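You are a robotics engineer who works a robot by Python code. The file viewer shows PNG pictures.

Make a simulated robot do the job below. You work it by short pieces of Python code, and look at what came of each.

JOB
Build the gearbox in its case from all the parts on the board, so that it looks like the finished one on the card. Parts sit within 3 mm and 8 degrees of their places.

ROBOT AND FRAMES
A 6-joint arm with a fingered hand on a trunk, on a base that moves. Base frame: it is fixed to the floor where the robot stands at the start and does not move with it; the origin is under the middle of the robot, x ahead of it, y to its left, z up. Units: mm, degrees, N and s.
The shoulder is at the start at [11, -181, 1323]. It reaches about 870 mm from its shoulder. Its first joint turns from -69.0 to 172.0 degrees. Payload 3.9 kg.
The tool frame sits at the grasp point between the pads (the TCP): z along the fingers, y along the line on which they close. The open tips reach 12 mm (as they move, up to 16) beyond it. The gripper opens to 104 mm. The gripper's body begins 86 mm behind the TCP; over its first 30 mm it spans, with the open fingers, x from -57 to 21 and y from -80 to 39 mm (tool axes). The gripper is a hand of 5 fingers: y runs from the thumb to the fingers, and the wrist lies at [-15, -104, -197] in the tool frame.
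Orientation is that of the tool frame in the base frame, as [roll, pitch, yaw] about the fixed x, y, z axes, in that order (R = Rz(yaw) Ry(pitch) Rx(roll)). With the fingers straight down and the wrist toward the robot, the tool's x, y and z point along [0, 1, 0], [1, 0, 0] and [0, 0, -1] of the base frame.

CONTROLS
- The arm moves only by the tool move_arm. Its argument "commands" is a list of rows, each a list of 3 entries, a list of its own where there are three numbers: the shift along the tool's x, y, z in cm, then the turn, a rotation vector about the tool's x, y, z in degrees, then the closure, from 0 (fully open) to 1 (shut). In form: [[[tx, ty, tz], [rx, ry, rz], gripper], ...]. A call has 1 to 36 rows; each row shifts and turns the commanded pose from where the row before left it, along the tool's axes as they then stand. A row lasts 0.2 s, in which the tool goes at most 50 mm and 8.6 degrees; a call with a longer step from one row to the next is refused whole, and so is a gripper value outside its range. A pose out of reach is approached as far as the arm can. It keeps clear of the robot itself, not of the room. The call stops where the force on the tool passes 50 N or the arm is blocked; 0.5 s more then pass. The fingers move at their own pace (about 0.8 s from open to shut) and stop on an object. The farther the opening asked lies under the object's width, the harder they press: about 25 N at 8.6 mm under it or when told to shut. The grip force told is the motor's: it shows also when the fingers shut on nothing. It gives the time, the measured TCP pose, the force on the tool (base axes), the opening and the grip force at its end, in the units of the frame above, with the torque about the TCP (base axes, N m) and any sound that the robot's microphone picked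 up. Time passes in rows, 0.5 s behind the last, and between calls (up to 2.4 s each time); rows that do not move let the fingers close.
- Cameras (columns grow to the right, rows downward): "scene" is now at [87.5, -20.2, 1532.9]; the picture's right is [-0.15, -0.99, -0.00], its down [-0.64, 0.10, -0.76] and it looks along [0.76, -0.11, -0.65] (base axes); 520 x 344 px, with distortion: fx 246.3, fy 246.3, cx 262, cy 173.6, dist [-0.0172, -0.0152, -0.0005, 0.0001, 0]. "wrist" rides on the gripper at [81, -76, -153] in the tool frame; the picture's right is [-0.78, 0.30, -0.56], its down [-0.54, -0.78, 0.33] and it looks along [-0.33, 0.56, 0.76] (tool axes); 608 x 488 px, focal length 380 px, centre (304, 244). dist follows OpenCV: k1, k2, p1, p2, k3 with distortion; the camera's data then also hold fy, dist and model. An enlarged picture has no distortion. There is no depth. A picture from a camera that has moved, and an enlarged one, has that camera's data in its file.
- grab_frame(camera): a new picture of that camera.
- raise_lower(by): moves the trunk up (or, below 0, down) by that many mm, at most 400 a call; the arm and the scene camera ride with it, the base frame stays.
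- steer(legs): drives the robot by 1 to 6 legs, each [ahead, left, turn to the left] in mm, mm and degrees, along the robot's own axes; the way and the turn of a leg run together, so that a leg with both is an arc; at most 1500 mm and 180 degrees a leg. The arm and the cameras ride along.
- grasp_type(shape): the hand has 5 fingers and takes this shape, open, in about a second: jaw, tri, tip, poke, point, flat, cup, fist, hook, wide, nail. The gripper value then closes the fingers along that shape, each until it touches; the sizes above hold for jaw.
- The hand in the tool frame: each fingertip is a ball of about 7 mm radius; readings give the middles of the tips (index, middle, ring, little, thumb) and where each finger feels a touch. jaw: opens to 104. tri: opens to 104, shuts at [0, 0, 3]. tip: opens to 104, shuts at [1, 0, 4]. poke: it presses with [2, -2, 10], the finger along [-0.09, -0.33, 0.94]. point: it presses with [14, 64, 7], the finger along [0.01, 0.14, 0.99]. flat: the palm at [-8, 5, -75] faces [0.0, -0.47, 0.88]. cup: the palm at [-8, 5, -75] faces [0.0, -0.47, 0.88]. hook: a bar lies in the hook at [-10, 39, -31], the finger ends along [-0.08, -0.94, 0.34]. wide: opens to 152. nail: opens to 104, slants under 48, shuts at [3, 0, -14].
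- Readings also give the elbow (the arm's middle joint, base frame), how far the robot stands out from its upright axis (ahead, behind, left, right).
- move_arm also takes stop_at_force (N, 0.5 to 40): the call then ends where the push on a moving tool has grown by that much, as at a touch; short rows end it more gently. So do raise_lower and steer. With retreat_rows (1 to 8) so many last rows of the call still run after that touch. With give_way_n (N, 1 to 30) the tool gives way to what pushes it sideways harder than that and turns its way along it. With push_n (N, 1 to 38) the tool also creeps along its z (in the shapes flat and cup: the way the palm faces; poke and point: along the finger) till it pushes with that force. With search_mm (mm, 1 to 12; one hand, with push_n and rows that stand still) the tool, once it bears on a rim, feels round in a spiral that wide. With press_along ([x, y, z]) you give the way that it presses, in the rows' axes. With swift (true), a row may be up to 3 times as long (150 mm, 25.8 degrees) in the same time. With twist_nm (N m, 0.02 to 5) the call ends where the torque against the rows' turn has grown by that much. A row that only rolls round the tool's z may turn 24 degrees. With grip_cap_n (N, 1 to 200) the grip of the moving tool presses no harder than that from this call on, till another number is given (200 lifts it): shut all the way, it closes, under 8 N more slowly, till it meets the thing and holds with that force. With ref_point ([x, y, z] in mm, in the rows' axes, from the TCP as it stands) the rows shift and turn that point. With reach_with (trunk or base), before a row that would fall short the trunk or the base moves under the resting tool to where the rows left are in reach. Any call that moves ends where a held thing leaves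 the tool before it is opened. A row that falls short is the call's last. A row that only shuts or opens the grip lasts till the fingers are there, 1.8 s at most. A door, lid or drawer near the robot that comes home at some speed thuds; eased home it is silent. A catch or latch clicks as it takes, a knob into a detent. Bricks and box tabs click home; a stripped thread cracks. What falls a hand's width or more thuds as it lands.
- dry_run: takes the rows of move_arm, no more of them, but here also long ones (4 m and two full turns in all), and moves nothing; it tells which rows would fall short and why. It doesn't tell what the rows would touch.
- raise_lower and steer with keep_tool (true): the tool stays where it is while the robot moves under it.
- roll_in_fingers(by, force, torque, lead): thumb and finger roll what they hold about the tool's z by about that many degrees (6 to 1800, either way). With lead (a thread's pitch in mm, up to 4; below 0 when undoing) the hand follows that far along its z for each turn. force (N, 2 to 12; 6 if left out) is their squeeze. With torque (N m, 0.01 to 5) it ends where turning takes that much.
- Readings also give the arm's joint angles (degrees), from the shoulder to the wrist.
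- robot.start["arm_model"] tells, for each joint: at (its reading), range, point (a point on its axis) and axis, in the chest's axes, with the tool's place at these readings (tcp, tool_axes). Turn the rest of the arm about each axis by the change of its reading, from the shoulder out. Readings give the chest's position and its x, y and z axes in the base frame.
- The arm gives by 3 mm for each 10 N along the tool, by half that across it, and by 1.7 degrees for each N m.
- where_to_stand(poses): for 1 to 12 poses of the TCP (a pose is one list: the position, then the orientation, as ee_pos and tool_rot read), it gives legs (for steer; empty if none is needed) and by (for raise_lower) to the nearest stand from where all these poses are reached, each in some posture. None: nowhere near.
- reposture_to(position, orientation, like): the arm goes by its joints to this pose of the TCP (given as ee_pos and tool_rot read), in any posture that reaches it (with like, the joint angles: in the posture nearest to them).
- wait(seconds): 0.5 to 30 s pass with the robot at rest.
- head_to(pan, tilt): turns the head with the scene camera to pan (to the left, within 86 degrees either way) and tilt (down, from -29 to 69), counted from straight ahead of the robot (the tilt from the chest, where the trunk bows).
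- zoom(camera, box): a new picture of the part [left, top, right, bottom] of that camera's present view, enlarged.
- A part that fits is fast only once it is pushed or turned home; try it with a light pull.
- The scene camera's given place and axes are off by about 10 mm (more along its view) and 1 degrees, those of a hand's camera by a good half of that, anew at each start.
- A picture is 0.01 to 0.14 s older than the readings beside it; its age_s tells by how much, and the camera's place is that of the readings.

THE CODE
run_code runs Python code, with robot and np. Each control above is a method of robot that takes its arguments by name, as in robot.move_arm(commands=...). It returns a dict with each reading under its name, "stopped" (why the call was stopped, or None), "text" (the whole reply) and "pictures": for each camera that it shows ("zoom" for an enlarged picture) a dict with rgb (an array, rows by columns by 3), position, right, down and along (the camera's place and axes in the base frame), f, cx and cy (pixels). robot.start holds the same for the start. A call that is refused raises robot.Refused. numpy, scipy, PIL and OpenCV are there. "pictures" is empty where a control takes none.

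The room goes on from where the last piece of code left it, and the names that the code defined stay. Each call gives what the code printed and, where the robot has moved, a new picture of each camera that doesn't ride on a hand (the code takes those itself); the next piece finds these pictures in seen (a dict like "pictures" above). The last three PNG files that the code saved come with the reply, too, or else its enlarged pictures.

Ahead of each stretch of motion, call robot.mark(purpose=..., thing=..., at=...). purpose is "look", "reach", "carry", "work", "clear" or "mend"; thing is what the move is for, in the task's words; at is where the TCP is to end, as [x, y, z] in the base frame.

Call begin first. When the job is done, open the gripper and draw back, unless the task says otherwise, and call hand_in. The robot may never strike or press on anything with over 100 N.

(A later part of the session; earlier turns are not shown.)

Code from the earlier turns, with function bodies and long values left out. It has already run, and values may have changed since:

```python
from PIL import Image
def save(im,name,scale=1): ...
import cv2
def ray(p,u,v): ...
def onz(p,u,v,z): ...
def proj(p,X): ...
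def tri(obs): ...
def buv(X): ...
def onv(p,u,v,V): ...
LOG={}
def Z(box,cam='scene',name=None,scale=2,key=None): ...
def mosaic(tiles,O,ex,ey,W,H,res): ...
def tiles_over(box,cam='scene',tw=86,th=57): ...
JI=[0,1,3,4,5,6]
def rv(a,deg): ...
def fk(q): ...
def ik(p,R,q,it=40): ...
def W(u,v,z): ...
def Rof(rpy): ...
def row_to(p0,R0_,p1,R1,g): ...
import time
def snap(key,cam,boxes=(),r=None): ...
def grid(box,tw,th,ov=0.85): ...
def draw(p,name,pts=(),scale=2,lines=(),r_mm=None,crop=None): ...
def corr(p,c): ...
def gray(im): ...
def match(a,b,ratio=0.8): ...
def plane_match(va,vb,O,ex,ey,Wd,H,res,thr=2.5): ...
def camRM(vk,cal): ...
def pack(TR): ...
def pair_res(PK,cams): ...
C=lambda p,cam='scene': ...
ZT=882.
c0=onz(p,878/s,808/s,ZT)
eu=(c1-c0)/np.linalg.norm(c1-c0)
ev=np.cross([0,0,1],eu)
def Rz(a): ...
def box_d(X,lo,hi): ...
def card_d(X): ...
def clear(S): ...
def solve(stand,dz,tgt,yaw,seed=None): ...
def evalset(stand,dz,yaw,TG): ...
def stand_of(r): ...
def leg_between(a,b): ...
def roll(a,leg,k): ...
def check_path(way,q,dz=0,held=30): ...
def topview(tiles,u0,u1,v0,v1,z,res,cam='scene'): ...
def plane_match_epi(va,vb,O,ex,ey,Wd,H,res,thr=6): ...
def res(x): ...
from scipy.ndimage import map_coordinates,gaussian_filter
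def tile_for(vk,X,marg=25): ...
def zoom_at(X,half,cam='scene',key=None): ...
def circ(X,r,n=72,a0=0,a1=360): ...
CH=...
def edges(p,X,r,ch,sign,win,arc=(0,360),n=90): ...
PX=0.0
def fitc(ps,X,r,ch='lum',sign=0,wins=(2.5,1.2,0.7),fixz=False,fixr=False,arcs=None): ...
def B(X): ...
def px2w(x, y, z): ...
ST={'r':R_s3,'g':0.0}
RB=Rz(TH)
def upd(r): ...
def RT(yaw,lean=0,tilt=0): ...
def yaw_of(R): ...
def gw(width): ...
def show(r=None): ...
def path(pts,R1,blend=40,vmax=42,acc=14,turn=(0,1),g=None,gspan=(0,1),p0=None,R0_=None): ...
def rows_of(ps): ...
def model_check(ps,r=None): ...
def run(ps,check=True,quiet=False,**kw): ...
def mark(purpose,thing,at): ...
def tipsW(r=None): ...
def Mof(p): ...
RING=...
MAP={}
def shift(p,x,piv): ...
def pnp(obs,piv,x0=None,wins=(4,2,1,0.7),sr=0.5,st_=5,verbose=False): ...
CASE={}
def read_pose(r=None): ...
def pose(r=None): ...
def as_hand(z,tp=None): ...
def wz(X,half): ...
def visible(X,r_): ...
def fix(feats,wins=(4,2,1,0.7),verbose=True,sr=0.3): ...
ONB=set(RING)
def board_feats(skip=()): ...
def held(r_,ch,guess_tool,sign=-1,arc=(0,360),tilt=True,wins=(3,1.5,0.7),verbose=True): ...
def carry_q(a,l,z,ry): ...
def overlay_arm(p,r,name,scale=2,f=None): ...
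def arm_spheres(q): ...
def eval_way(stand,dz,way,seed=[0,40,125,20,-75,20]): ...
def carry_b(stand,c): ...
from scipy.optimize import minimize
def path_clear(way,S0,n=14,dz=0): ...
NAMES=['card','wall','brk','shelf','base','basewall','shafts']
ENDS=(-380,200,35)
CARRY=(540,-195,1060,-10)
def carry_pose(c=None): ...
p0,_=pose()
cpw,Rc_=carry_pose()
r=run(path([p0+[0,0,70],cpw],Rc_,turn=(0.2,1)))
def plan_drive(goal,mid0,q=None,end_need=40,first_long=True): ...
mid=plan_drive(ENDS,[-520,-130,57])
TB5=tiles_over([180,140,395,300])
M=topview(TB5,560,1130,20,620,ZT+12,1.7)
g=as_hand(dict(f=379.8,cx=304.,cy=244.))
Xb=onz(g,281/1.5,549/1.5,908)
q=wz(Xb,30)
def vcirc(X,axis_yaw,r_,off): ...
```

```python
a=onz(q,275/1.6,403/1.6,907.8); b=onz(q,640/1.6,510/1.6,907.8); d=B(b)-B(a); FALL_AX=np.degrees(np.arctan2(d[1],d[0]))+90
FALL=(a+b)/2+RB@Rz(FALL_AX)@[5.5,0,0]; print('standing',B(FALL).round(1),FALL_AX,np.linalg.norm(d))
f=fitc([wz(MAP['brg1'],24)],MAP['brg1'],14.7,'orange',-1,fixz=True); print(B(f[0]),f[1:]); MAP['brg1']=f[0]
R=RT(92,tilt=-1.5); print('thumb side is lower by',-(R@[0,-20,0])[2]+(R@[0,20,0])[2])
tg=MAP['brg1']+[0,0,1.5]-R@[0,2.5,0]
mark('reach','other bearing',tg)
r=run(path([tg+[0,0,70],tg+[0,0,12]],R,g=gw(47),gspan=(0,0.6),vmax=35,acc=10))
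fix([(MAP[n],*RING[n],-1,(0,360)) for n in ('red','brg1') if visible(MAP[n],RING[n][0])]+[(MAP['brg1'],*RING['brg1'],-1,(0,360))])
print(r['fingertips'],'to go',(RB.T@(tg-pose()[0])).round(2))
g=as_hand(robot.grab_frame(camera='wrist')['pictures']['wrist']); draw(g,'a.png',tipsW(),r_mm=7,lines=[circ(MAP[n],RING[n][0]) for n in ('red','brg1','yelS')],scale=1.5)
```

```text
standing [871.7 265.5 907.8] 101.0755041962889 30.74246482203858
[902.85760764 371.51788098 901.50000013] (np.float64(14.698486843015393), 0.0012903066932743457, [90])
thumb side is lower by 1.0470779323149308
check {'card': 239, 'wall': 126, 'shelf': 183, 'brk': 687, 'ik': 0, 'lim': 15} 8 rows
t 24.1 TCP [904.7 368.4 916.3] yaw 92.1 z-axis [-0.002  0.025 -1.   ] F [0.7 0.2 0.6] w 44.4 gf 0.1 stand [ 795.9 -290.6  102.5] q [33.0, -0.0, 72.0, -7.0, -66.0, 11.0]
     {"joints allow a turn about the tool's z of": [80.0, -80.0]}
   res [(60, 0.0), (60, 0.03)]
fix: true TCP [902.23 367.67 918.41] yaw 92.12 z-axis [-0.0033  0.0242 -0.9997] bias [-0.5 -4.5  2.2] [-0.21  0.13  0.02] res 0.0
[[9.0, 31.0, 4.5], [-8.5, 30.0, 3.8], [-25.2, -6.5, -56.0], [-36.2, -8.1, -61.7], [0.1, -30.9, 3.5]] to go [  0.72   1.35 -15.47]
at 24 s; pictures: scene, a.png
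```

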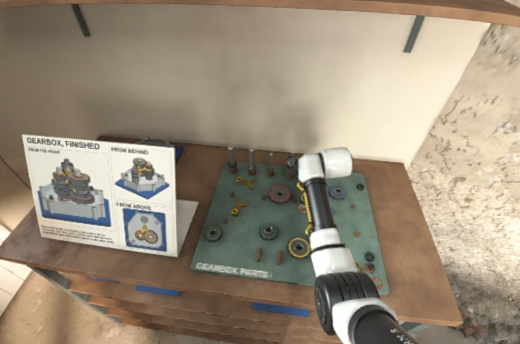

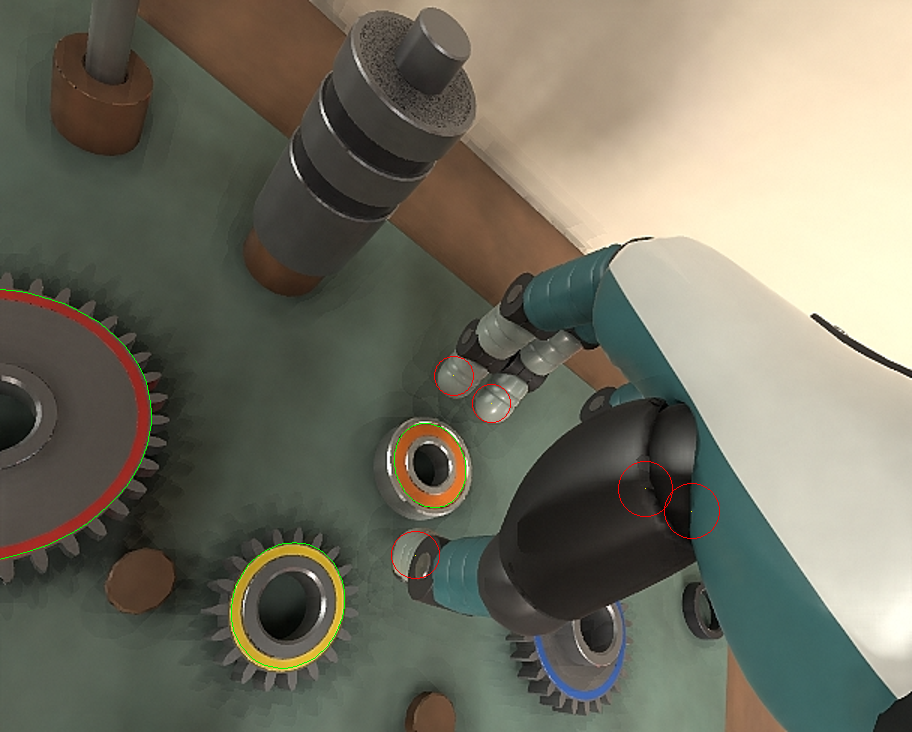

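```python
def edges(p,X,r,ch,sign,win,arc=(0,360),n=90):
    I=gaussian_filter(CH[ch](p['rgb'].astype(float)),0.8)
    a=np.radians(np.linspace(arc[0],arc[1],n,endpoint=False)); D=np.cos(a)[:,None]*eu+np.sin(a)[:,None]*ev
    ts=np.arange(-win,win+1e-6,0.05); Pn=X+(r+ts)[None,:,None]*D[:,None,:]
    uv=proj(p,Pn.reshape(-1,3))-PX; v=map_coordinates(I,[uv[:,1],uv[:,0]],order=1,cval=np.nan).reshape(n,-1)
    g=np.gradient(gaussian_filter(v,(0,2)),axis=1); g=np.abs(g) if sign==0 else g*sign
    g=np.nan_to_num(g); k=g.argmax(1); st=g.max(1); ok=(k>0)&(k<len(ts)-1)&(st>0.3*np.percentile(st,75))
    i=np.arange(n); kk=np.clip(k,1,len(ts)-2); a_,b_,c_=g[i,kk-1],g[i,kk],g[i,kk+1]
    t=ts[kk]+0.05*np.clip(0.5*(a_-c_)/np.where(np.abs(a_-2*b_+c_)>1e-9,a_-2*b_+c_,1),-1,1)
    return (X+(r+t)[:,None]*D)[ok]
t1=tg+[0,0,3.0]; g0=ST['g']
ps=[(t1+[0,0,5],R,g0),(t1,R,g0)]+[(t1,R,g0)]*4+[(t1,R,gw(15))]
r=run(ps,push_n=3,grip_cap_n=10)
print(r['fingertips'])
fix([(MAP[n],*RING[n],-1,(0,360)) for n in ('red','yelS')])
c,x,q=held(14.70,'orange',[0,3.5,1.5]); c,x,q=held(14.70,'orange',[0,3.5,1.5],tilt=False)
p=wz(MAP['brg1'],36); draw(p,'a.png',tipsW(),r_mm=7,lines=[circ(x[:3],14.7)],scale=1.3)
```

```text
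check {'card': 265, 'wall': 126, 'shelf': 265, 'brk': 708, 'ik': 0, 'lim': 23} 7 rows
t 26.7 TCP [902.  369.5 904.7] yaw 92.0 z-axis [ 0.002  0.024 -1.   ] F [-0.6 -0.3  2. ] w 26.5 gf 10.0 stand [ 795.8 -290.6  102.5] q [33.0, -0.0, 69.0, -8.0, -64.0, 11.0]
     {'mean force': [-0.45, -0.48, 3.5], 'touch': [[7.8, 15.1, 4.0], [-6.2, 15.6, 4.6], None, None, [1.4, -19.8, 4.1]], "joints allow a turn about the tool's z of": [70.0, -70.0]}
[[10.1, 19.9, 4.8], [-8.8, 18.7, 3.9], [-24.9, -6.3, -60.8], [-35.9, -8.2, -67.1], [-0.3, -24.3, 3.2]]
   res [(28, 0.05), (60, 0.04)]
fix: true TCP [903.98 370.   903.89] yaw 92.0 z-axis [ 0.008   0.0283 -0.9996] bias [ 1.5 -4.   1.4] [ 0.01 -0.21 -0.03] res 0.04
held: tool [ 0.23 -0.12  2.79] bench [903.78 369.95 901.09] lean deg (u,v) [-0.1 -0.2] res 0.02 120
held: tool [ 0.33 -0.21  2.59] bench [903.68 369.85 901.29] lean deg (u,v) [-0. -0.] res 0.03 120
at 27 s; pictures: scene, a.png
```

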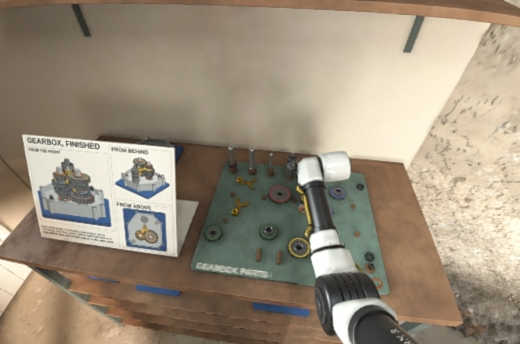

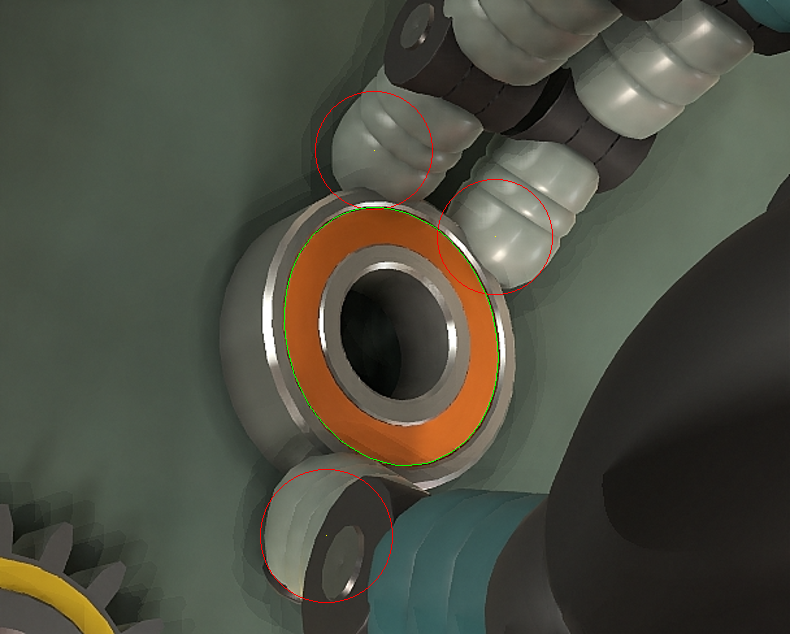

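```python
mark('carry','bearing to its seat',W(265,396,930))
p0,_=pose()
r=run([(p0+[0,0,z],R,ST['g']) for z in (3,8,13,15,15,15,15)])
print(r['fingertips'])
c,x,q=held(14.70,'orange',c); c,x,q=held(14.70,'orange',c,tilt=False)
p=wz(x[:3],36); draw(p,'a.png',tipsW(),r_mm=7,lines=[circ(x[:3],14.7)],scale=1.0)
```

```text
check {'card': 266, 'wall': 125, 'shelf': 257, 'brk': 707, 'ik': 0, 'lim': 24} 7 rows
t 28.2 TCP [905.3 370.7 918.5] yaw 92.0 z-axis [-0.001  0.026 -1.   ] F [-0.3  0.2 -0.9] w 24.7 gf 10.0 stand [ 795.9 -290.6  102.5] q [33.0, 0.0, 71.0, -7.0, -66.0, 11.0]
     {'mean force': [-0.13, 0.15, -0.55], 'touch': [[6.7, 16.6, 4.1], [-5.9, 15.1, 4.0], None, None, [0.2, -18.0, 3.1]], "joints allow a turn about the tool's z of": [80.0, -80.0]}
[[9.5, 18.9, 3.7], [-8.8, 18.7, 3.9], [-25.7, -5.3, -64.9], [-37.2, -5.9, -69.8], [0.2, -23.1, 3.1]]
held: tool [0.04 0.21 3.37] bench [905.27 370.98 915.13] lean deg (u,v) [-0.5 -0.4] res 0.02 120
held: tool [ 0.32 -0.08  2.78] bench [905.   370.66 915.71] lean deg (u,v) [-0. -0.] res 0.04 119
at 28 s; pictures: scene, a.png
```

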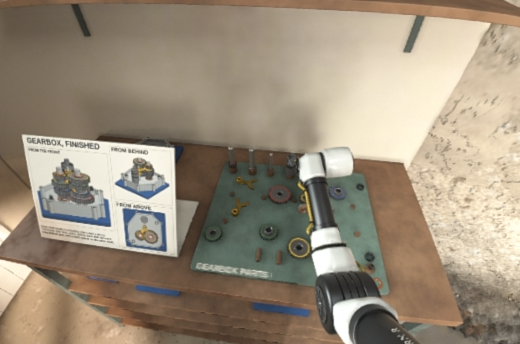

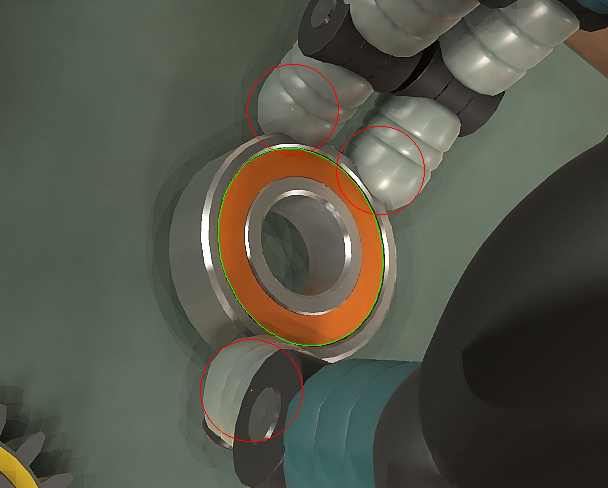

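```python
def ringpix(q,ch='orange'):
    m=CH[ch](q['rgb'].astype(float))>70; n,lab,stt,cen=cv2.connectedComponentsWithStats(m.astype(np.uint8)); k=1+stt[1:,4].argmax(); return cen[k].round(2),stt[k]
box=[245,262,340,338]
a=ringpix(Z(box,'wrist'))
r=upd(robot.wait(seconds=4)); show(r); print(r['fingertips'])
zz=Z(box,'wrist',name='a.png',scale=1); print(a,ringpix(zz),zz['f'])
c,x,q=held(14.70,'orange',c); c,x,q=held(14.70,'orange',c,tilt=False)
```

```text
t 32.2 TCP [905.2 370.6 918.4] yaw 92.0 z-axis [-0.001  0.026 -1.   ] F [-0.2 -0.2  0.3] w 26.2 gf 9.4 stand [ 795.9 -290.6  102.5] q [33.0, 0.0, 71.0, -7.0, -66.0, 11.0]
     {'mean force': [-0.07, 0.01, -0.46], 'touch': [[7.5, 16.2, 4.1], [-5.9, 15.1, 4.4], None, None, [0.1, -17.9, 3.8]]}
[[9.5, 18.9, 3.7], [-8.8, 18.7, 3.9], [-25.7, -3.3, -65.1], [-37.4, -5.1, -70.9], [0.2, -23.1, 3.1]]
(array([334.24, 307.72]), array([  178,   116,   323,   372, 46920], dtype=int32)) (array([336.29, 307.54]), array([  181,   116,   321,   372, 46711], dtype=int32)) 2430.7
held: tool [0.06 0.21 3.08] bench [905.16 370.93 915.31] lean deg (u,v) [-0.6  0.5] res 0.02 120
held: tool [0.05 0.18 3.05] bench [905.17 370.9  915.34] lean deg (u,v) [-0.  0.] res 0.05 120
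at 32 s; pictures: scene, a.png
```

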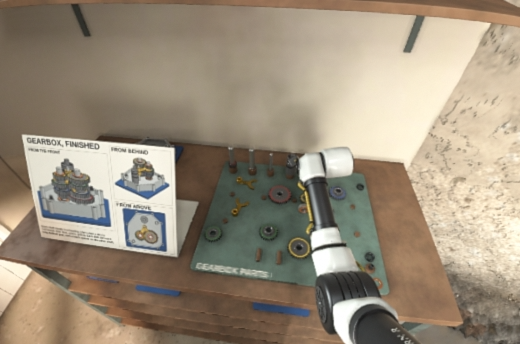

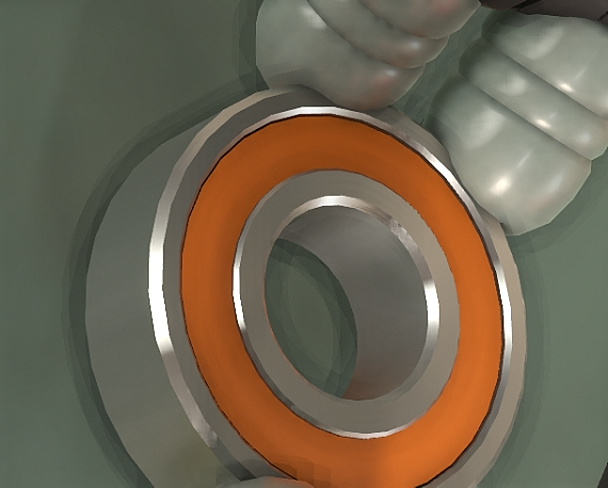

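```python
r=upd(robot.wait(seconds=8)); show(r); print(r['fingertips'])
zz=Z(box,'wrist',name='a.png',scale=0.7); print(ringpix(zz))
c,x,q=held(14.70,'orange',c); c,x,q=held(14.70,'orange',c,tilt=False)
```

```text
t 40.2 TCP [905.2 370.6 918.4] yaw 92.0 z-axis [-0.001  0.026 -1.   ] F [-0.   0.5 -0.8] w 25.4 gf 10.6 stand [ 795.9 -290.6  102.5] q [33.0, 0.0, 71.0, -7.0, -66.0, 11.0]
     {'mean force': [0.09, 0.05, -0.3], 'touch': [[7.1, 16.2, 4.1], [-6.5, 15.6, 3.3], None, None, [1.9, -17.4, 2.6]]}
[[9.5, 18.9, 3.7], [-8.8, 18.7, 3.9], [-25.7, -3.3, -65.1], [-37.4, -5.1, -70.9], [0.6, -24.1, 2.9]]
(array([333.75, 307.66]), array([  177,   116,   323,   372, 46680], dtype=int32))
held: tool [0.15 0.16 3.28] bench [905.08 370.88 915.11] lean deg (u,v) [-0.7  0.1] res 0.02 120
held: tool [ 0.34 -0.05  2.86] bench [904.89 370.65 915.52] lean deg (u,v) [-0.  0.] res 0.04 119
at 40 s; pictures: scene, a.png
```

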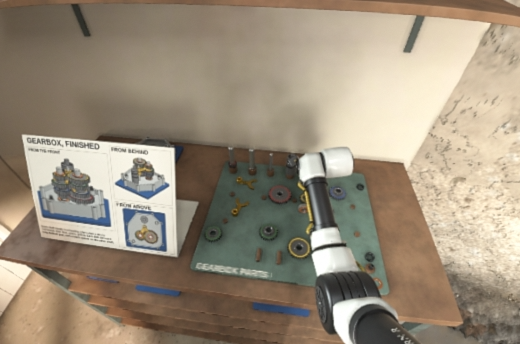

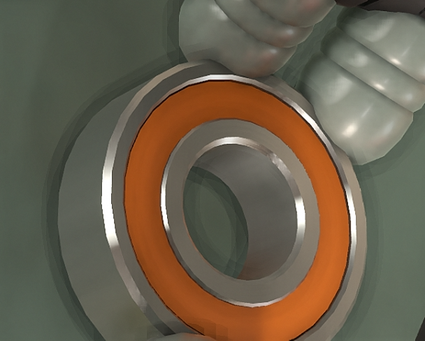

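```python
def carry_pose(c=None,tilt=0,lean=0):
    c=c or CARRY; u,v,z,yaw=carry_b(stand_of(ST['r']),c); return W(u,v,z),RT(yaw,lean,tilt)
p0,_=pose(); cpw,Rc_=carry_pose(tilt=-1.5)
r=run(path([p0+[0,0,110],cpw],Rc_,turn=(0.2,1),vmax=28,acc=7))
ONB.discard('brg1')
c,x,q=held(14.70,'orange',c)
def plan_drive(goal,mid0,q=None,st=None,verbose=True):
    st=stand_of(ST['r']) if st is None else np.array(st,float); q=np.array(ST['r']['joint angles'])[JI] if q is None else q; S0=arm_spheres(q)
    start=path_clear([st,st+[0.01,0,0]],S0,n=2)[0][0][0]; fin=path_clear([goal,np.array(goal)+[0.01,0,0]],S0,n=2)[0][0][0]
    N=24; k=np.linspace(0,1,N)[:,None]
    def cost(x):
        way=[st]+list(x.reshape(-1,3))+[np.array(goal,float)]; o,L=path_clear(way,S0,n=N); pen=0
        for i,(a,b) in enumerate(zip(way,way[1:])):
            Li=np.linalg.norm(a[:2]-b[:2]); nd=30+0.045*Li*k+np.zeros(7)
            if i==0: nd=np.minimum(nd,start+0.12*Li*k)
            if i==len(way)-2: nd=np.minimum(nd,fin+0.05*Li*(1-k))
            pen+=(np.maximum(nd-o[i],0)**2).sum()
        return L+0.5*pen
    s_=minimize(cost,np.ravel(mid0).astype(float),method='Nelder-Mead',options=dict(maxfev=500*len(np.ravel(mid0))//3,xatol=1,fatol=0.5,initial_simplex=np.vstack([np.ravel(mid0),np.ravel(mid0)+np.diag([60,60,8]*(len(np.ravel(mid0))//3))])))
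    mids=s_.x.reshape(-1,3); o,L=path_clear([st]+list(mids)+[goal],S0,n=N)
    if verbose: print('mid',mids.round().tolist(),'length',round(L),'pen',round(s_.fun-L),[dict(zip(NAMES,oo.min(0).round().astype(int).tolist())) for oo in o])
    return mids
t0=time.time(); m1=plan_drive(ENDS,[-540,-160,55]); m2=plan_drive(ENDS,[[-200,-450,62],[-520,-100,57]]); print(time.time()-t0)
```

```text
check {'card': 240, 'wall': 124, 'shelf': 162, 'brk': 687, 'ik': 0, 'lim': 13} 11 rows
t 42.8 TCP [ 870.   276.9 1058.8] yaw 92.6 z-axis [-0.003  0.03  -1.   ] F [-0.9 -0.  -0.5] w 25.4 gf 9.9 stand [ 795.9 -290.6  102.5] q [31.0, -11.0, 104.0, -17.0, -96.0, 5.0]
     {'touch': [[7.2, 15.6, 3.3], [-6.3, 15.2, 4.0], None, None, [0.8, -18.2, 3.3]], "joints allow a turn about the tool's z of": [10.0, -90.0]}
held: tool [0.22 0.2  3.26] bench [ 869.76  277.18 1055.54] lean deg (u,v) [-0.6 -0.1] res 0.02 120
mid [[-846.0, 162.0, 23.0]] length 2404 pen 220 [{'card': 43, 'wall': 212, 'brk': 444, 'shelf': 186, 'base': 7, 'basewall': 106, 'shafts': 88}, {'card': 37, 'wall': 137, 'brk': 126, 'shelf': 106, 'base': 96, 'basewall': 68, 'shafts': 376}]
mid [[-252.0, -413.0, 63.0], [-436.0, -225.0, 70.0]] length 1878 pen 2 [{'card': 51, 'wall': 212, 'brk': 510, 'shelf': 186, 'base': 7, 'basewall': 559, 'shafts': 88}, {'card': 36, 'wall': 280, 'brk': 328, 'shelf': 245, 'base': 181, 'basewall': 493, 'shafts': 544}, {'card': 42, 'wall': 137, 'brk': 126, 'shelf': 106, 'base': 96, 'basewall': 68, 'shafts': 376}]
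2.1189398765563965
at 43 s; pictures: scene, 279_zoom.png
```

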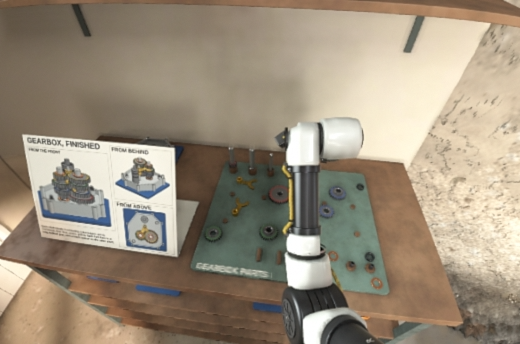

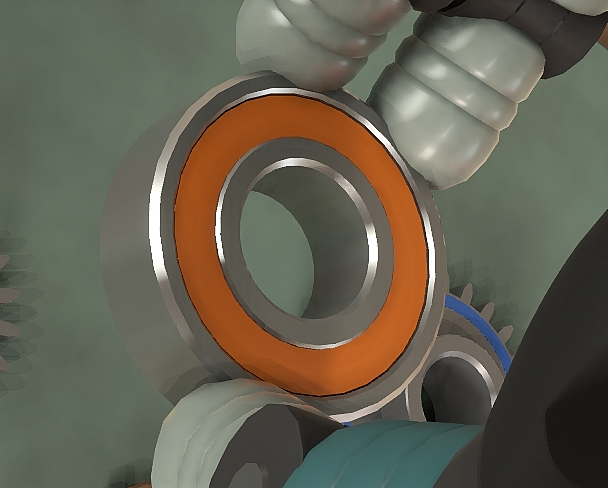

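```python
DRV=[]
def leg_clear(goal,st=None):
    st=stand_of(ST['r']) if st is None else st; S0=arm_spheres(np.array(ST['r']['joint angles'])[JI]); o,L=path_clear([st,goal],S0,n=24)
    return dict(zip(NAMES,o[0].min(0).round().astype(int).tolist())),o[0]
def drive(goal,need=25,verbose=True):
    st=stand_of(ST['r']); leg=leg_between(st,np.array(goal,float)); c_,o=leg_clear(goal)
    assert (o>=np.minimum(need,o[0]-2)).all(),c_
    r=upd(robot.steer(legs=[leg])); s2=stand_of(r); act=leg_between(st,s2); DRV.append((leg,act))
    if verbose: print('drove',leg,'->',act,'stand',s2.round(1),'clear',c_,'t',r['time_s'],r['stopped'] or '',{k:r[k] for k in('cut short','heard') if k in r},'gf',r['grasp_force'])
    return r
for g_ in [(-252,-413,63),(-280,-450,52),(-300,-450,55)]: print(g_,leg_clear(g_)[0])
r=drive((-290,-450,53))
c,x,q=held(14.70,'orange',c)
m=plan_drive(ENDS,[-480,-180,64])
save(q['rgb'],'a.png',0.5)
```

```text
(-252, -413, 63) {'card': 50, 'wall': 212, 'brk': 508, 'shelf': 186, 'base': 7, 'basewall': 559, 'shafts': 88}
(-280, -450, 52) {'card': 127, 'wall': 212, 'brk': 626, 'shelf': 186, 'base': 7, 'basewall': 559, 'shafts': 88}
(-300, -450, 55) {'card': 106, 'wall': 212, 'brk': 604, 'shelf': 186, 'base': 7, 'basewall': 559, 'shafts': 88}
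drove [-398.4, 1060.1, -49.51] -> [-393.5, 1045.9, -50.4] stand [-275.5 -439.8   52.1] clear {'card': 120, 'wall': 212, 'brk': 619, 'shelf': 186, 'base': 7, 'basewall': 559, 'shafts': 88} t 49.5  {'cut short': 'leg 1'} gf 9.7
held: tool [0.18 0.3  3.33] bench [ 213.54 -134.81 1055.37] lean deg (u,v) [-0.7  0.3] res 0.02 120
mid [[-481.0, -169.0, 63.0]] length 781 pen 1 [{'card': 40, 'wall': 273, 'brk': 319, 'shelf': 235, 'base': 193, 'basewall': 437, 'shafts': 563}, {'card': 40, 'wall': 137, 'brk': 126, 'shelf': 106, 'base': 96, 'basewall': 68, 'shafts': 375}]
at 50 s; pictures: scene, a.png
```

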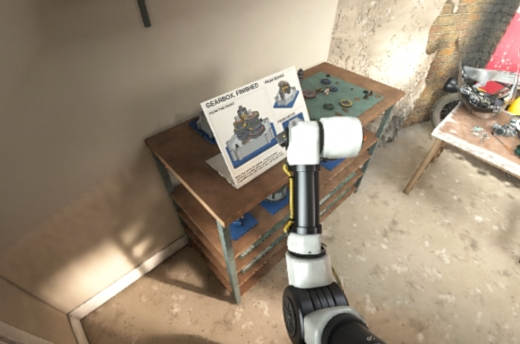

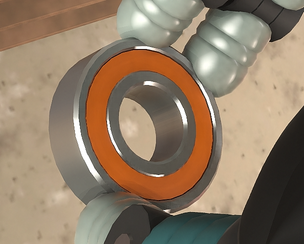

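```python
p=C(seen['scene']); save(seen['scene']['rgb'][170:,:280],'a.png',3.5)
for n,uv in dict(corner=(81,318),back1=(186,243),left1=(90,343),leg=(237,302)).items(): print(n,B(onz(p,*uv,0)).round())
print(ST['r']['stands out'])
```

```text
corner [-688.  554.    0.]
back1 [ -6. 562.   0.]
left1 [-692.  396.    0.]
leg [12. 38.  0.]
[599.0, 313.0, 284.0, 284.0]
at 50 s; pictures: a.png
```

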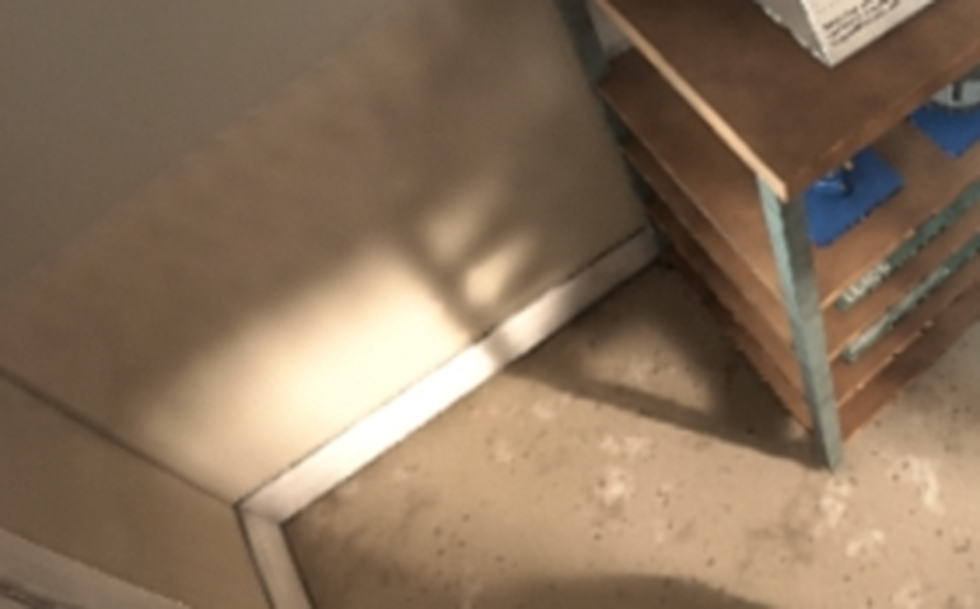

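```python
mark('look','the side wall by the bench',pose()[0])
r=upd(robot.head_to(pan=86,tilt=45)); p=C(r['pictures']['scene'] if r['pictures'] else robot.grab_frame(camera='scene')['pictures']['scene']); LOG['left']=p
L_=[np.array([W(-690,v_,z_) for v_ in np.linspace(-1100,555,40) if (W(-690,v_,z_)-p['position'])@p['along']>250]) for z_ in (0,900)]
draw(p,'a.png',scale=2.4,lines=L_)
```

```text
at 52 s; pictures: scene, a.png
```

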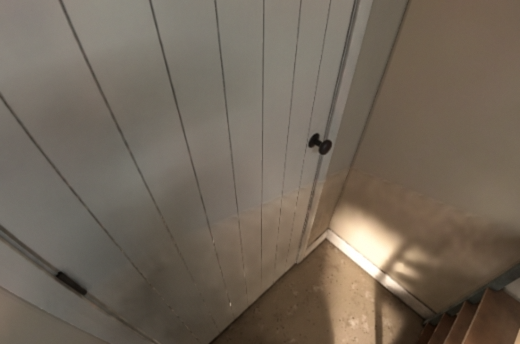

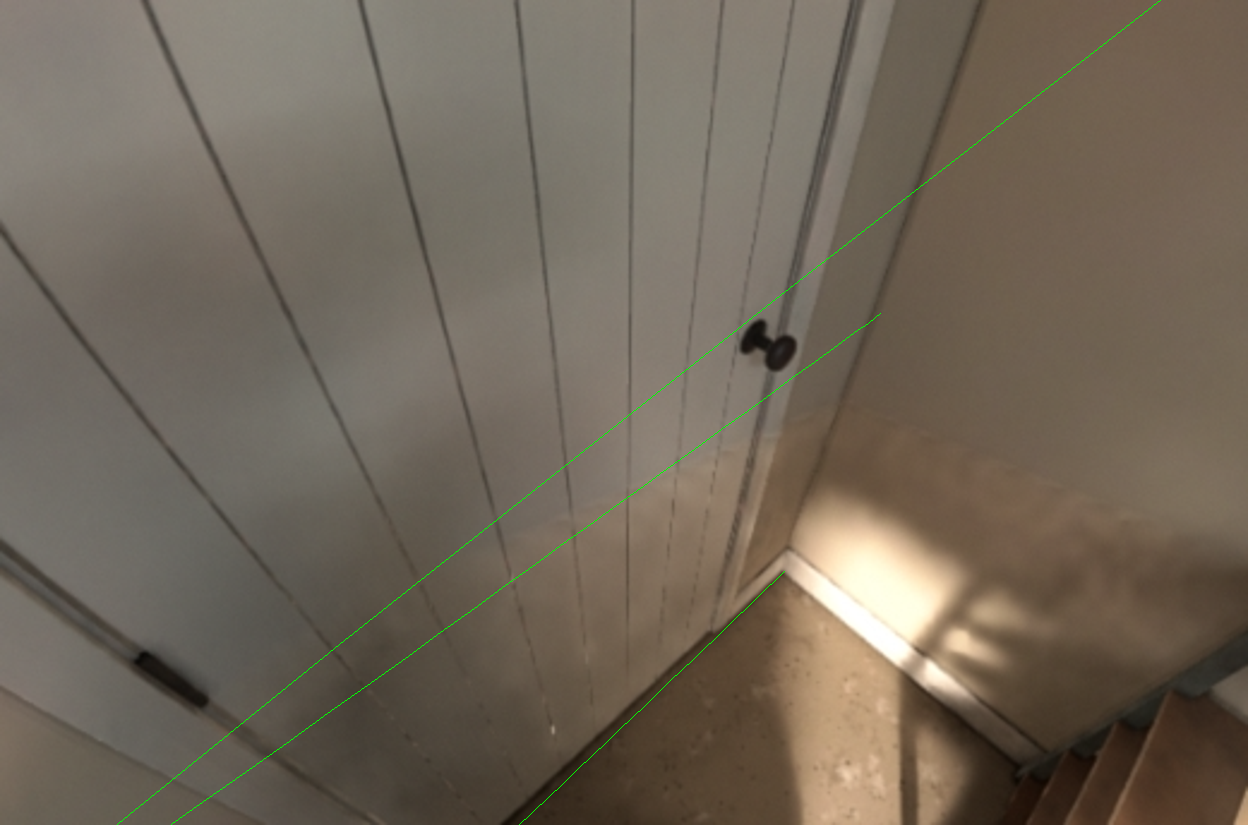

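```python
p=LOG['left']
def onu(p,u,v,U):
    o,d=ray(p,u,v); t=(U-(o-c0)@eu)/(d@eu); return o+t*d
kb=onu(p,753/2.4,337/2.4,-700); print('knob base',B(kb).round(),'tip',B(onz(p,786/2.4,355/2.4,kb[2])).round(),'door foot',B(onz(p,600/2.4,733/2.4,0)).round())
_pc=path_clear
def path_clear(way,S0,n=14,dz=0):
    out,L=_pc(way,S0,n,dz); way=[np.array(w,float) for w in way]; o2=[]
    for (a,b),o in zip(zip(way,way[1:]),out):
        leg=leg_between(a,b); st=np.array([roll(a,leg,k) for k in np.linspace(0,1,n)])
        side=np.minimum(st[:,0]+688-284,st[:,0]-200*np.cos(np.radians(st[:,2]))+698-115)
        o=o.copy(); o[:,5]=np.minimum(o[:,5],side); o2.append(o)
    return o2,L
S0=arm_spheres(np.array(ST['r']['joint angles'])[JI]); st=stand_of(ST['r'])
for e_ in [(-342,200,35),(-342,190,30),(-342,205,38)]:
    print(e_,np.round(carry_b(e_,CARRY)))
    m=plan_drive(e_,[-350,-120,77])
for e_ in [(-342,200,35),(-342,200,30),(-342,200,25),(-330,220,27),(-360,180,33)]:
  for yaw in (20,35,45):
    print(e_,yaw,evalset(e_,0,yaw,[(265,396,930),(315,396,930),(265,396,1040),(315,396,1040)]))
```

```text
knob base [-700.  173. 1037.] tip [-647.  175. 1037.] door foot [-716. -121.    0.]
(-342, 200, 35) [ 212.  350. 1060.   25.]
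mid [[-170.0, -363.0, 100.0]] length 1130 pen 196 [{'card': 27, 'wall': 288, 'brk': 334, 'shelf': 249, 'base': 117, 'basewall': 129, 'shafts': 539}, {'card': 45, 'wall': 136, 'brk': 115, 'shelf': 106, 'base': 58, 'basewall': 42, 'shafts': 338}]
(-342, 190, 30) [ 223.  291. 1060.   20.]
mid [[-131.0, -370.0, 105.0]] length 1236 pen 271 [{'card': 26, 'wall': 288, 'brk': 338, 'shelf': 249, 'base': 108, 'basewall': 129, 'shafts': 537}, {'card': 11, 'wall': 185, 'brk': 160, 'shelf': 114, 'base': 58, 'basewall': 41, 'shafts': 338}]
(-342, 205, 38) [ 204.  384. 1060.   28.]
mid [[-210.0, -363.0, 92.0]] length 1011 pen 118 [{'card': 27, 'wall': 306, 'brk': 335, 'shelf': 258, 'base': 135, 'basewall': 129, 'shafts': 542}, {'card': 42, 'wall': 108, 'brk': 92, 'shelf': 104, 'base': 58, 'basewall': 43, 'shafts': 346}]
(-342, 200, 35) 20 (46, 13, {'card': 46, 'wall': 82, 'shelf': 120, 'brk': 76}, [31.0, -9.0, 75.0, -19.0, -71.0, 18.0])
(-342, 200, 35) 35 (23, 17, {'card': 23, 'wall': 112, 'shelf': 120, 'brk': 99}, [31.0, -5.0, 78.0, -6.0, -72.0, 1.0])
(-342, 200, 35) 45 (7, 20, {'card': 7, 'wall': 108, 'shelf': 114, 'brk': 117}, [32.0, -3.0, 78.0, 3.0, -73.0, -9.0])
(-342, 200, 30) 20 (52, 7, {'card': 52, 'wall': 82, 'shelf': 120, 'brk': 76}, [34.0, -14.0, 70.0, -21.0, -68.0, 16.0])
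(-342, 200, 30) 35 (30, 11, {'card': 30, 'wall': 112, 'shelf': 118, 'brk': 99}, [34.0, -11.0, 72.0, -8.0, -70.0, -2.0])
(-342, 200, 30) 45 (14, 13, {'card': 14, 'wall': 108, 'shelf': 112, 'brk': 117}, [35.0, -9.0, 73.0, 1.0, -71.0, -12.0])
(-342, 200, 25) 20 (56, 2, {'card': 56, 'wall': 82, 'shelf': 120, 'brk': 76}, [36.0, -19.0, 64.0, -24.0, -65.0, 14.0])
(-342, 200, 25) 35 (36, 5, {'card': 36, 'wall': 112, 'shelf': 117, 'brk': 99}, [37.0, -16.0, 66.0, -10.0, -67.0, -4.0])
(-342, 200, 25) 45 (21, 8, {'card': 21, 'wall': 108, 'shelf': 111, 'brk': 117}, [38.0, -14.0, 66.0, -2.0, -69.0, -15.0])
(-330, 220, 27) 20 (60, 5, {'card': 60, 'wall': 82, 'shelf': 120, 'brk': 76}, [32.0, -17.0, 73.0, -22.0, -69.0, 12.0])
(-330, 220, 27) 35 (37, 8, {'card': 37, 'wall': 112, 'shelf': 116, 'brk': 99}, [32.0, -13.0, 76.0, -9.0, -71.0, -5.0])
(-330, 220, 27) 45 (20, 11, {'card': 20, 'wall': 108, 'shelf': 111, 'brk': 117}, [33.0, -11.0, 76.0, -0.0, -73.0, -15.0])
(-360, 180, 33) 20 (45, 11, {'card': 45, 'wall': 82, 'shelf': 120, 'brk': 76}, [37.0, -11.0, 64.0, -20.0, -67.0, 19.0])
(-360, 180, 33) 35 (25, 14, {'card': 25, 'wall': 112, 'shelf': 120, 'brk': 99}, [37.0, -8.0, 67.0, -7.0, -67.0, 1.0])
(-360, 180, 33) 45 (11, 17, {'card': 11, 'wall': 108, 'shelf': 113, 'brk': 117}, [38.0, -6.0, 67.0, 2.0, -69.0, -10.0])
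at 52 s; pictures: none, as the robot has not moved
```

```python
ENDS=(-342,205,34)
for m_ in [(-340,-170,78),(-340,-220,82),(-335,-150,80),(-330,-250,85)]:
    print(m_,leg_clear(m_)[0],leg_clear(ENDS,np.array(m_,float))[0])
mark('carry','bearing to its seat',W(265,396,930))
r=upd(robot.head_to(pan=-5,tilt=45))
r=drive((-338,-170,81))
c,x,q=held(14.70,'orange',c); save(q['rgb'],'a.png',0.4)
print(leg_clear(ENDS)[0])
```

```text
(-340, -170, 78) {'card': -17, 'wall': 173, 'brk': 231, 'shelf': 161, 'base': 96, 'basewall': 64, 'shafts': 513} {'card': 56, 'wall': 139, 'brk': 117, 'shelf': 106, 'base': 58, 'basewall': 27, 'shafts': 336}
(-340, -220, 82) {'card': 3, 'wall': 203, 'brk': 271, 'shelf': 190, 'base': 121, 'basewall': 64, 'shafts': 531} {'card': 56, 'wall': 139, 'brk': 117, 'shelf': 106, 'base': 58, 'basewall': 18, 'shafts': 336}
(-335, -150, 80) {'card': -17, 'wall': 143, 'brk': 217, 'shelf': 145, 'base': 83, 'basewall': 69, 'shafts': 506} {'card': 57, 'wall': 123, 'brk': 117, 'shelf': 106, 'base': 58, 'basewall': 29, 'shafts': 336}
(-330, -250, 85) {'card': 14, 'wall': 219, 'brk': 292, 'shelf': 207, 'base': 130, 'basewall': 74, 'shafts': 538} {'card': 56, 'wall': 139, 'brk': 117, 'shelf': 106, 'base': 58, 'basewall': 16, 'shafts': 336}
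Traceback (most recent call last):
  File "code50", line 7, in <module>
    r=drive((-338,-170,81))
  File "code46", line 8, in drive
    assert (o>=np.minimum(need,o[0]-2)).all(),c_
           ~~~~~~~~~~~~~~~~~~~~~~~~~~~~~~~~^^
AssertionError: {'card': -12, 'wall': 158, 'brk': 233, 'shelf': 157, 'base': 94, 'basewall': 66, 'shafts': 514}
at 54 s; pictures: scene
```

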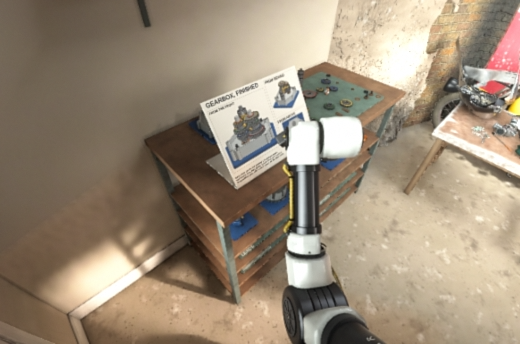

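```python
m=plan_drive(ENDS,[[-330,-400,80],[-330,-80,76]])
m=plan_drive(ENDS,[[-300,-420,75],[-320,-150,80]])
m=plan_drive(ENDS,[-250,-400,88])
```

```text
mid [[-366.0, -286.0, 71.0], [-358.0, -18.0, 61.0]] length 797 pen 0 [{'card': 36, 'wall': 329, 'brk': 349, 'shelf': 268, 'base': 180, 'basewall': 38, 'shafts': 556}, {'card': 34, 'wall': 135, 'brk': 162, 'shelf': 113, 'base': 74, 'basewall': 35, 'shafts': 471}, {'card': 56, 'wall': 135, 'brk': 117, 'shelf': 106, 'base': 58, 'basewall': 40, 'shafts': 336}]
mid [[-366.0, -286.0, 71.0], [-336.0, -59.0, 66.0]] length 803 pen 0 [{'card': 36, 'wall': 331, 'brk': 350, 'shelf': 269, 'base': 181, 'basewall': 38, 'shafts': 556}, {'card': 33, 'wall': 140, 'brk': 169, 'shelf': 118, 'base': 57, 'basewall': 38, 'shafts': 482}, {'card': 56, 'wall': 138, 'brk': 117, 'shelf': 106, 'base': 57, 'basewall': 47, 'shafts': 336}]
mid [[-150.0, -366.0, 103.0]] length 1187 pen 235 [{'card': 26, 'wall': 286, 'brk': 336, 'shelf': 248, 'base': 111, 'basewall': 129, 'shafts': 538}, {'card': 46, 'wall': 139, 'brk': 117, 'shelf': 106, 'base': 58, 'basewall': 42, 'shafts': 336}]
at 54 s; pictures: none, as the robot has not moved
```

```python
M1=(-350,-340,76); M2=(-342,-60,68)
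print(leg_clear(M1)[0],leg_clear(M2,np.array(M1,float))[0],leg_clear(ENDS,np.array(M2,float))[0])
r=drive(M1,need=30); r=drive(M2,need=28); r=drive(ENDS,need=28)
c,x,q=held(14.70,'orange',c)
g=as_hand(robot.grab_frame(camera='wrist')['pictures']['wrist']); draw(g,'a.png',lines=[circ(CASE[n],r_) for n,r_ in dict(seatL=17.6,seatR=17.6,rod=5,drum=7,dF=8.5,dB=8.5).items()],scale=1.5)
```

```text
{'card': 59, 'wall': 355, 'brk': 379, 'shelf': 288, 'base': 203, 'basewall': 54, 'shafts': 568} {'card': 54, 'wall': 126, 'brk': 163, 'shelf': 118, 'base': 63, 'basewall': 52, 'shafts': 503} {'card': 56, 'wall': 125, 'brk': 117, 'shelf': 106, 'base': 58, 'basewall': 42, 'shafts': 336}
drove [57.5, 111.8, 23.89] -> [55.6, 115.4, 24.4] stand [-354.4 -340.5   76.5] clear {'card': 59, 'wall': 355, 'brk': 379, 'shelf': 288, 'base': 203, 'basewall': 54, 'shafts': 568} t 55.9  {} gf 10.6
drove [271.2, 73.8, -8.51] -> [271.5, 75.5, -8.5] stand [-343.6  -59.2   68. ] clear {'card': 60, 'wall': 126, 'brk': 163, 'shelf': 118, 'base': 63, 'basewall': 49, 'shafts': 503} t 59.0  {} gf 9.7
drove [209.4, 167.5, -34.01] -> [210.4, 176.3, -33.4] stand [-349.5  211.4   34.6] clear {'card': 56, 'wall': 124, 'brk': 117, 'shelf': 105, 'base': 58, 'basewall': 41, 'shafts': 336} t 61.6  {} gf 9.9
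held: tool [-0.43  0.36  3.64] bench [ 215.78  348.98 1054.36] lean deg (u,v) [-1.1  0.2] res 0.03 120
at 62 s; pictures: scene, a.png
```

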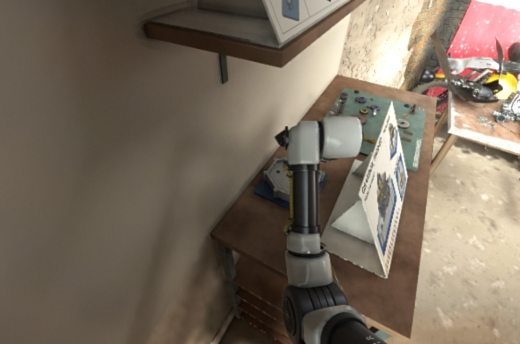

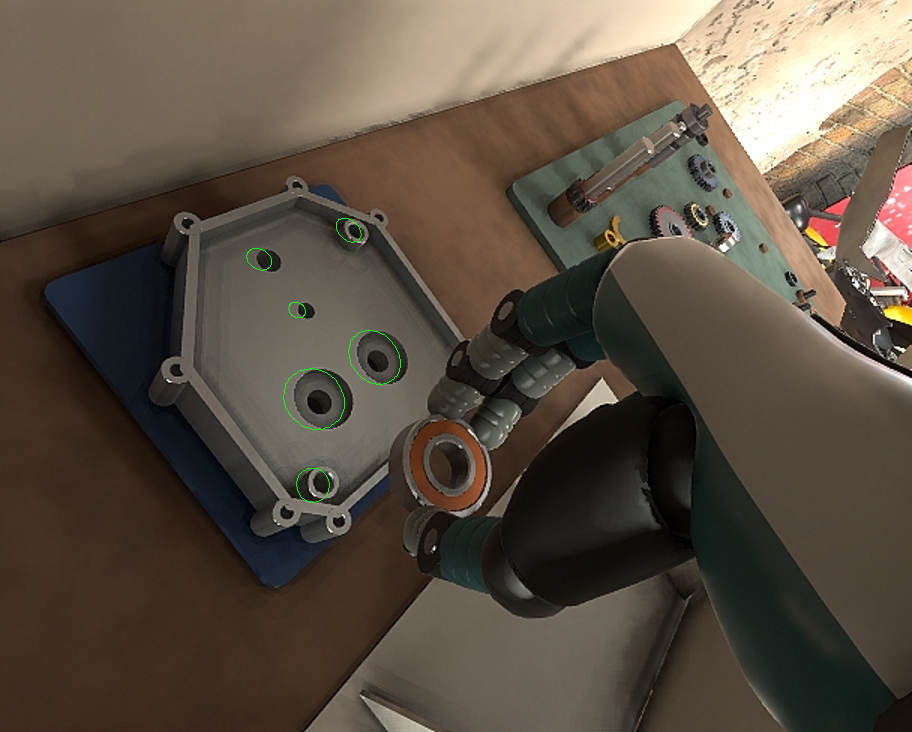

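```python
def reset_bias(): ST['bias']=np.r_[0,0,0,Rz(ST['r']['robot x, y, heading'][2])@[-4,0.2,1.3]]
reset_bias()
p=C(LOG['case0']); ZF=918.
CASE={};CR={}
for n,uv,r_,z,sg in [('seatL',(738,477),17.6,ZF,1),('seatR',(812,331),17.6,ZF,1),('rod',(584,357),5,ZF,1),('drum',(443,324),7,ZF,1)]:
    f=fitc([p],onz(p,uv[0]/2.5,uv[1]/2.5,z),r_,'lum',sg,wins=(1.5,1,0.7),fixz=True); CASE[n]=f[0]; CR[n]=f[1]; print(n,B(f[0]).round(2),round(f[1],2),round(f[2],2),f[3])
FL=lambda *ns:[(CASE[n],CR[n],'lum',1,(0,360)) for n in ns]
fix(FL('seatL','seatR','rod','drum'),wins=(3,2,1,0.6))
for n in list(CASE):
    f=fitc([wz(CASE[n],CR[n]+8)],CASE[n],CR[n],'lum',1,wins=(1,0.6),fixz=True); print(' hand view',n,(B(f[0])-B(CASE[n])).round(2),round(f[1],2),round(f[2],2))
for n,uv,r_ in [('dF',(828,588),4.3),('dB',(569,138),4.3),('r1',(788,668),3.2),('r2',(906,627),3.2),('r5',(599,78),3.2),('r6',(388,150),3.2),('r7',(250,355),3.2),('r8',(420,576),3.2)]:
    X=onz(p,uv[0]/2.5,uv[1]/2.5,930); LOG['w5_'+n]=wz(X,14); CASE[n]=X
ims=[draw(LOG['w5_'+n],None,scale=0.6,lines=[circ(CASE[n],8.5 if n[0]=='d' else 6.5)]) for n in ('dF','dB','r1','r7','r8','r5')]
def sheet(ims,name,cols=3):
    w,h=ims[0].size; S=Image.new('RGB',(w*cols,h*((len(ims)+cols-1)//cols)))
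    for i,im in enumerate(ims): S.paste(im,(w*(i%cols),h*(i//cols)))
    S.save(name)
sheet(ims,'a.png')
q=zoom_at(FALL,30); u,v=proj(q,FALL)[0]; draw(q,'b.png',scale=5,crop=(u-70,v-55,u+70,v+55))
```

```text
seatL [266.91 396.59 918.  ] 17.58 0.06 [90]
seatR [316.9  396.69 918.  ] 17.59 0.07 [90]
rod [291.9 444.6 918. ] 5.01 0.06 [90]
drum [291.81 480.51 918.  ] 6.99 0.06 [90]
   res [(60, 0.05), (60, 0.03), (60, 0.15), (57, 0.22)]
fix: true TCP [ 212.05  352.73 1057.26] yaw 24.28 z-axis [ 0.0248  0.0142 -0.9996] bias [-1.7 -0.4  0.7] [-0.02 -0.04 -0.03] res 0.08
 hand view seatL [0.05 0.   0.  ] 17.64 0.02
 hand view seatR [-0.05  0.02  0.  ] 17.63 0.02
 hand view rod [-0.06 -0.11  0.  ] 5.16 0.02
 hand view drum [-0.06 -0.16  0.  ] 7.2 0.02
at 62 s; pictures: a.png, b.png
```

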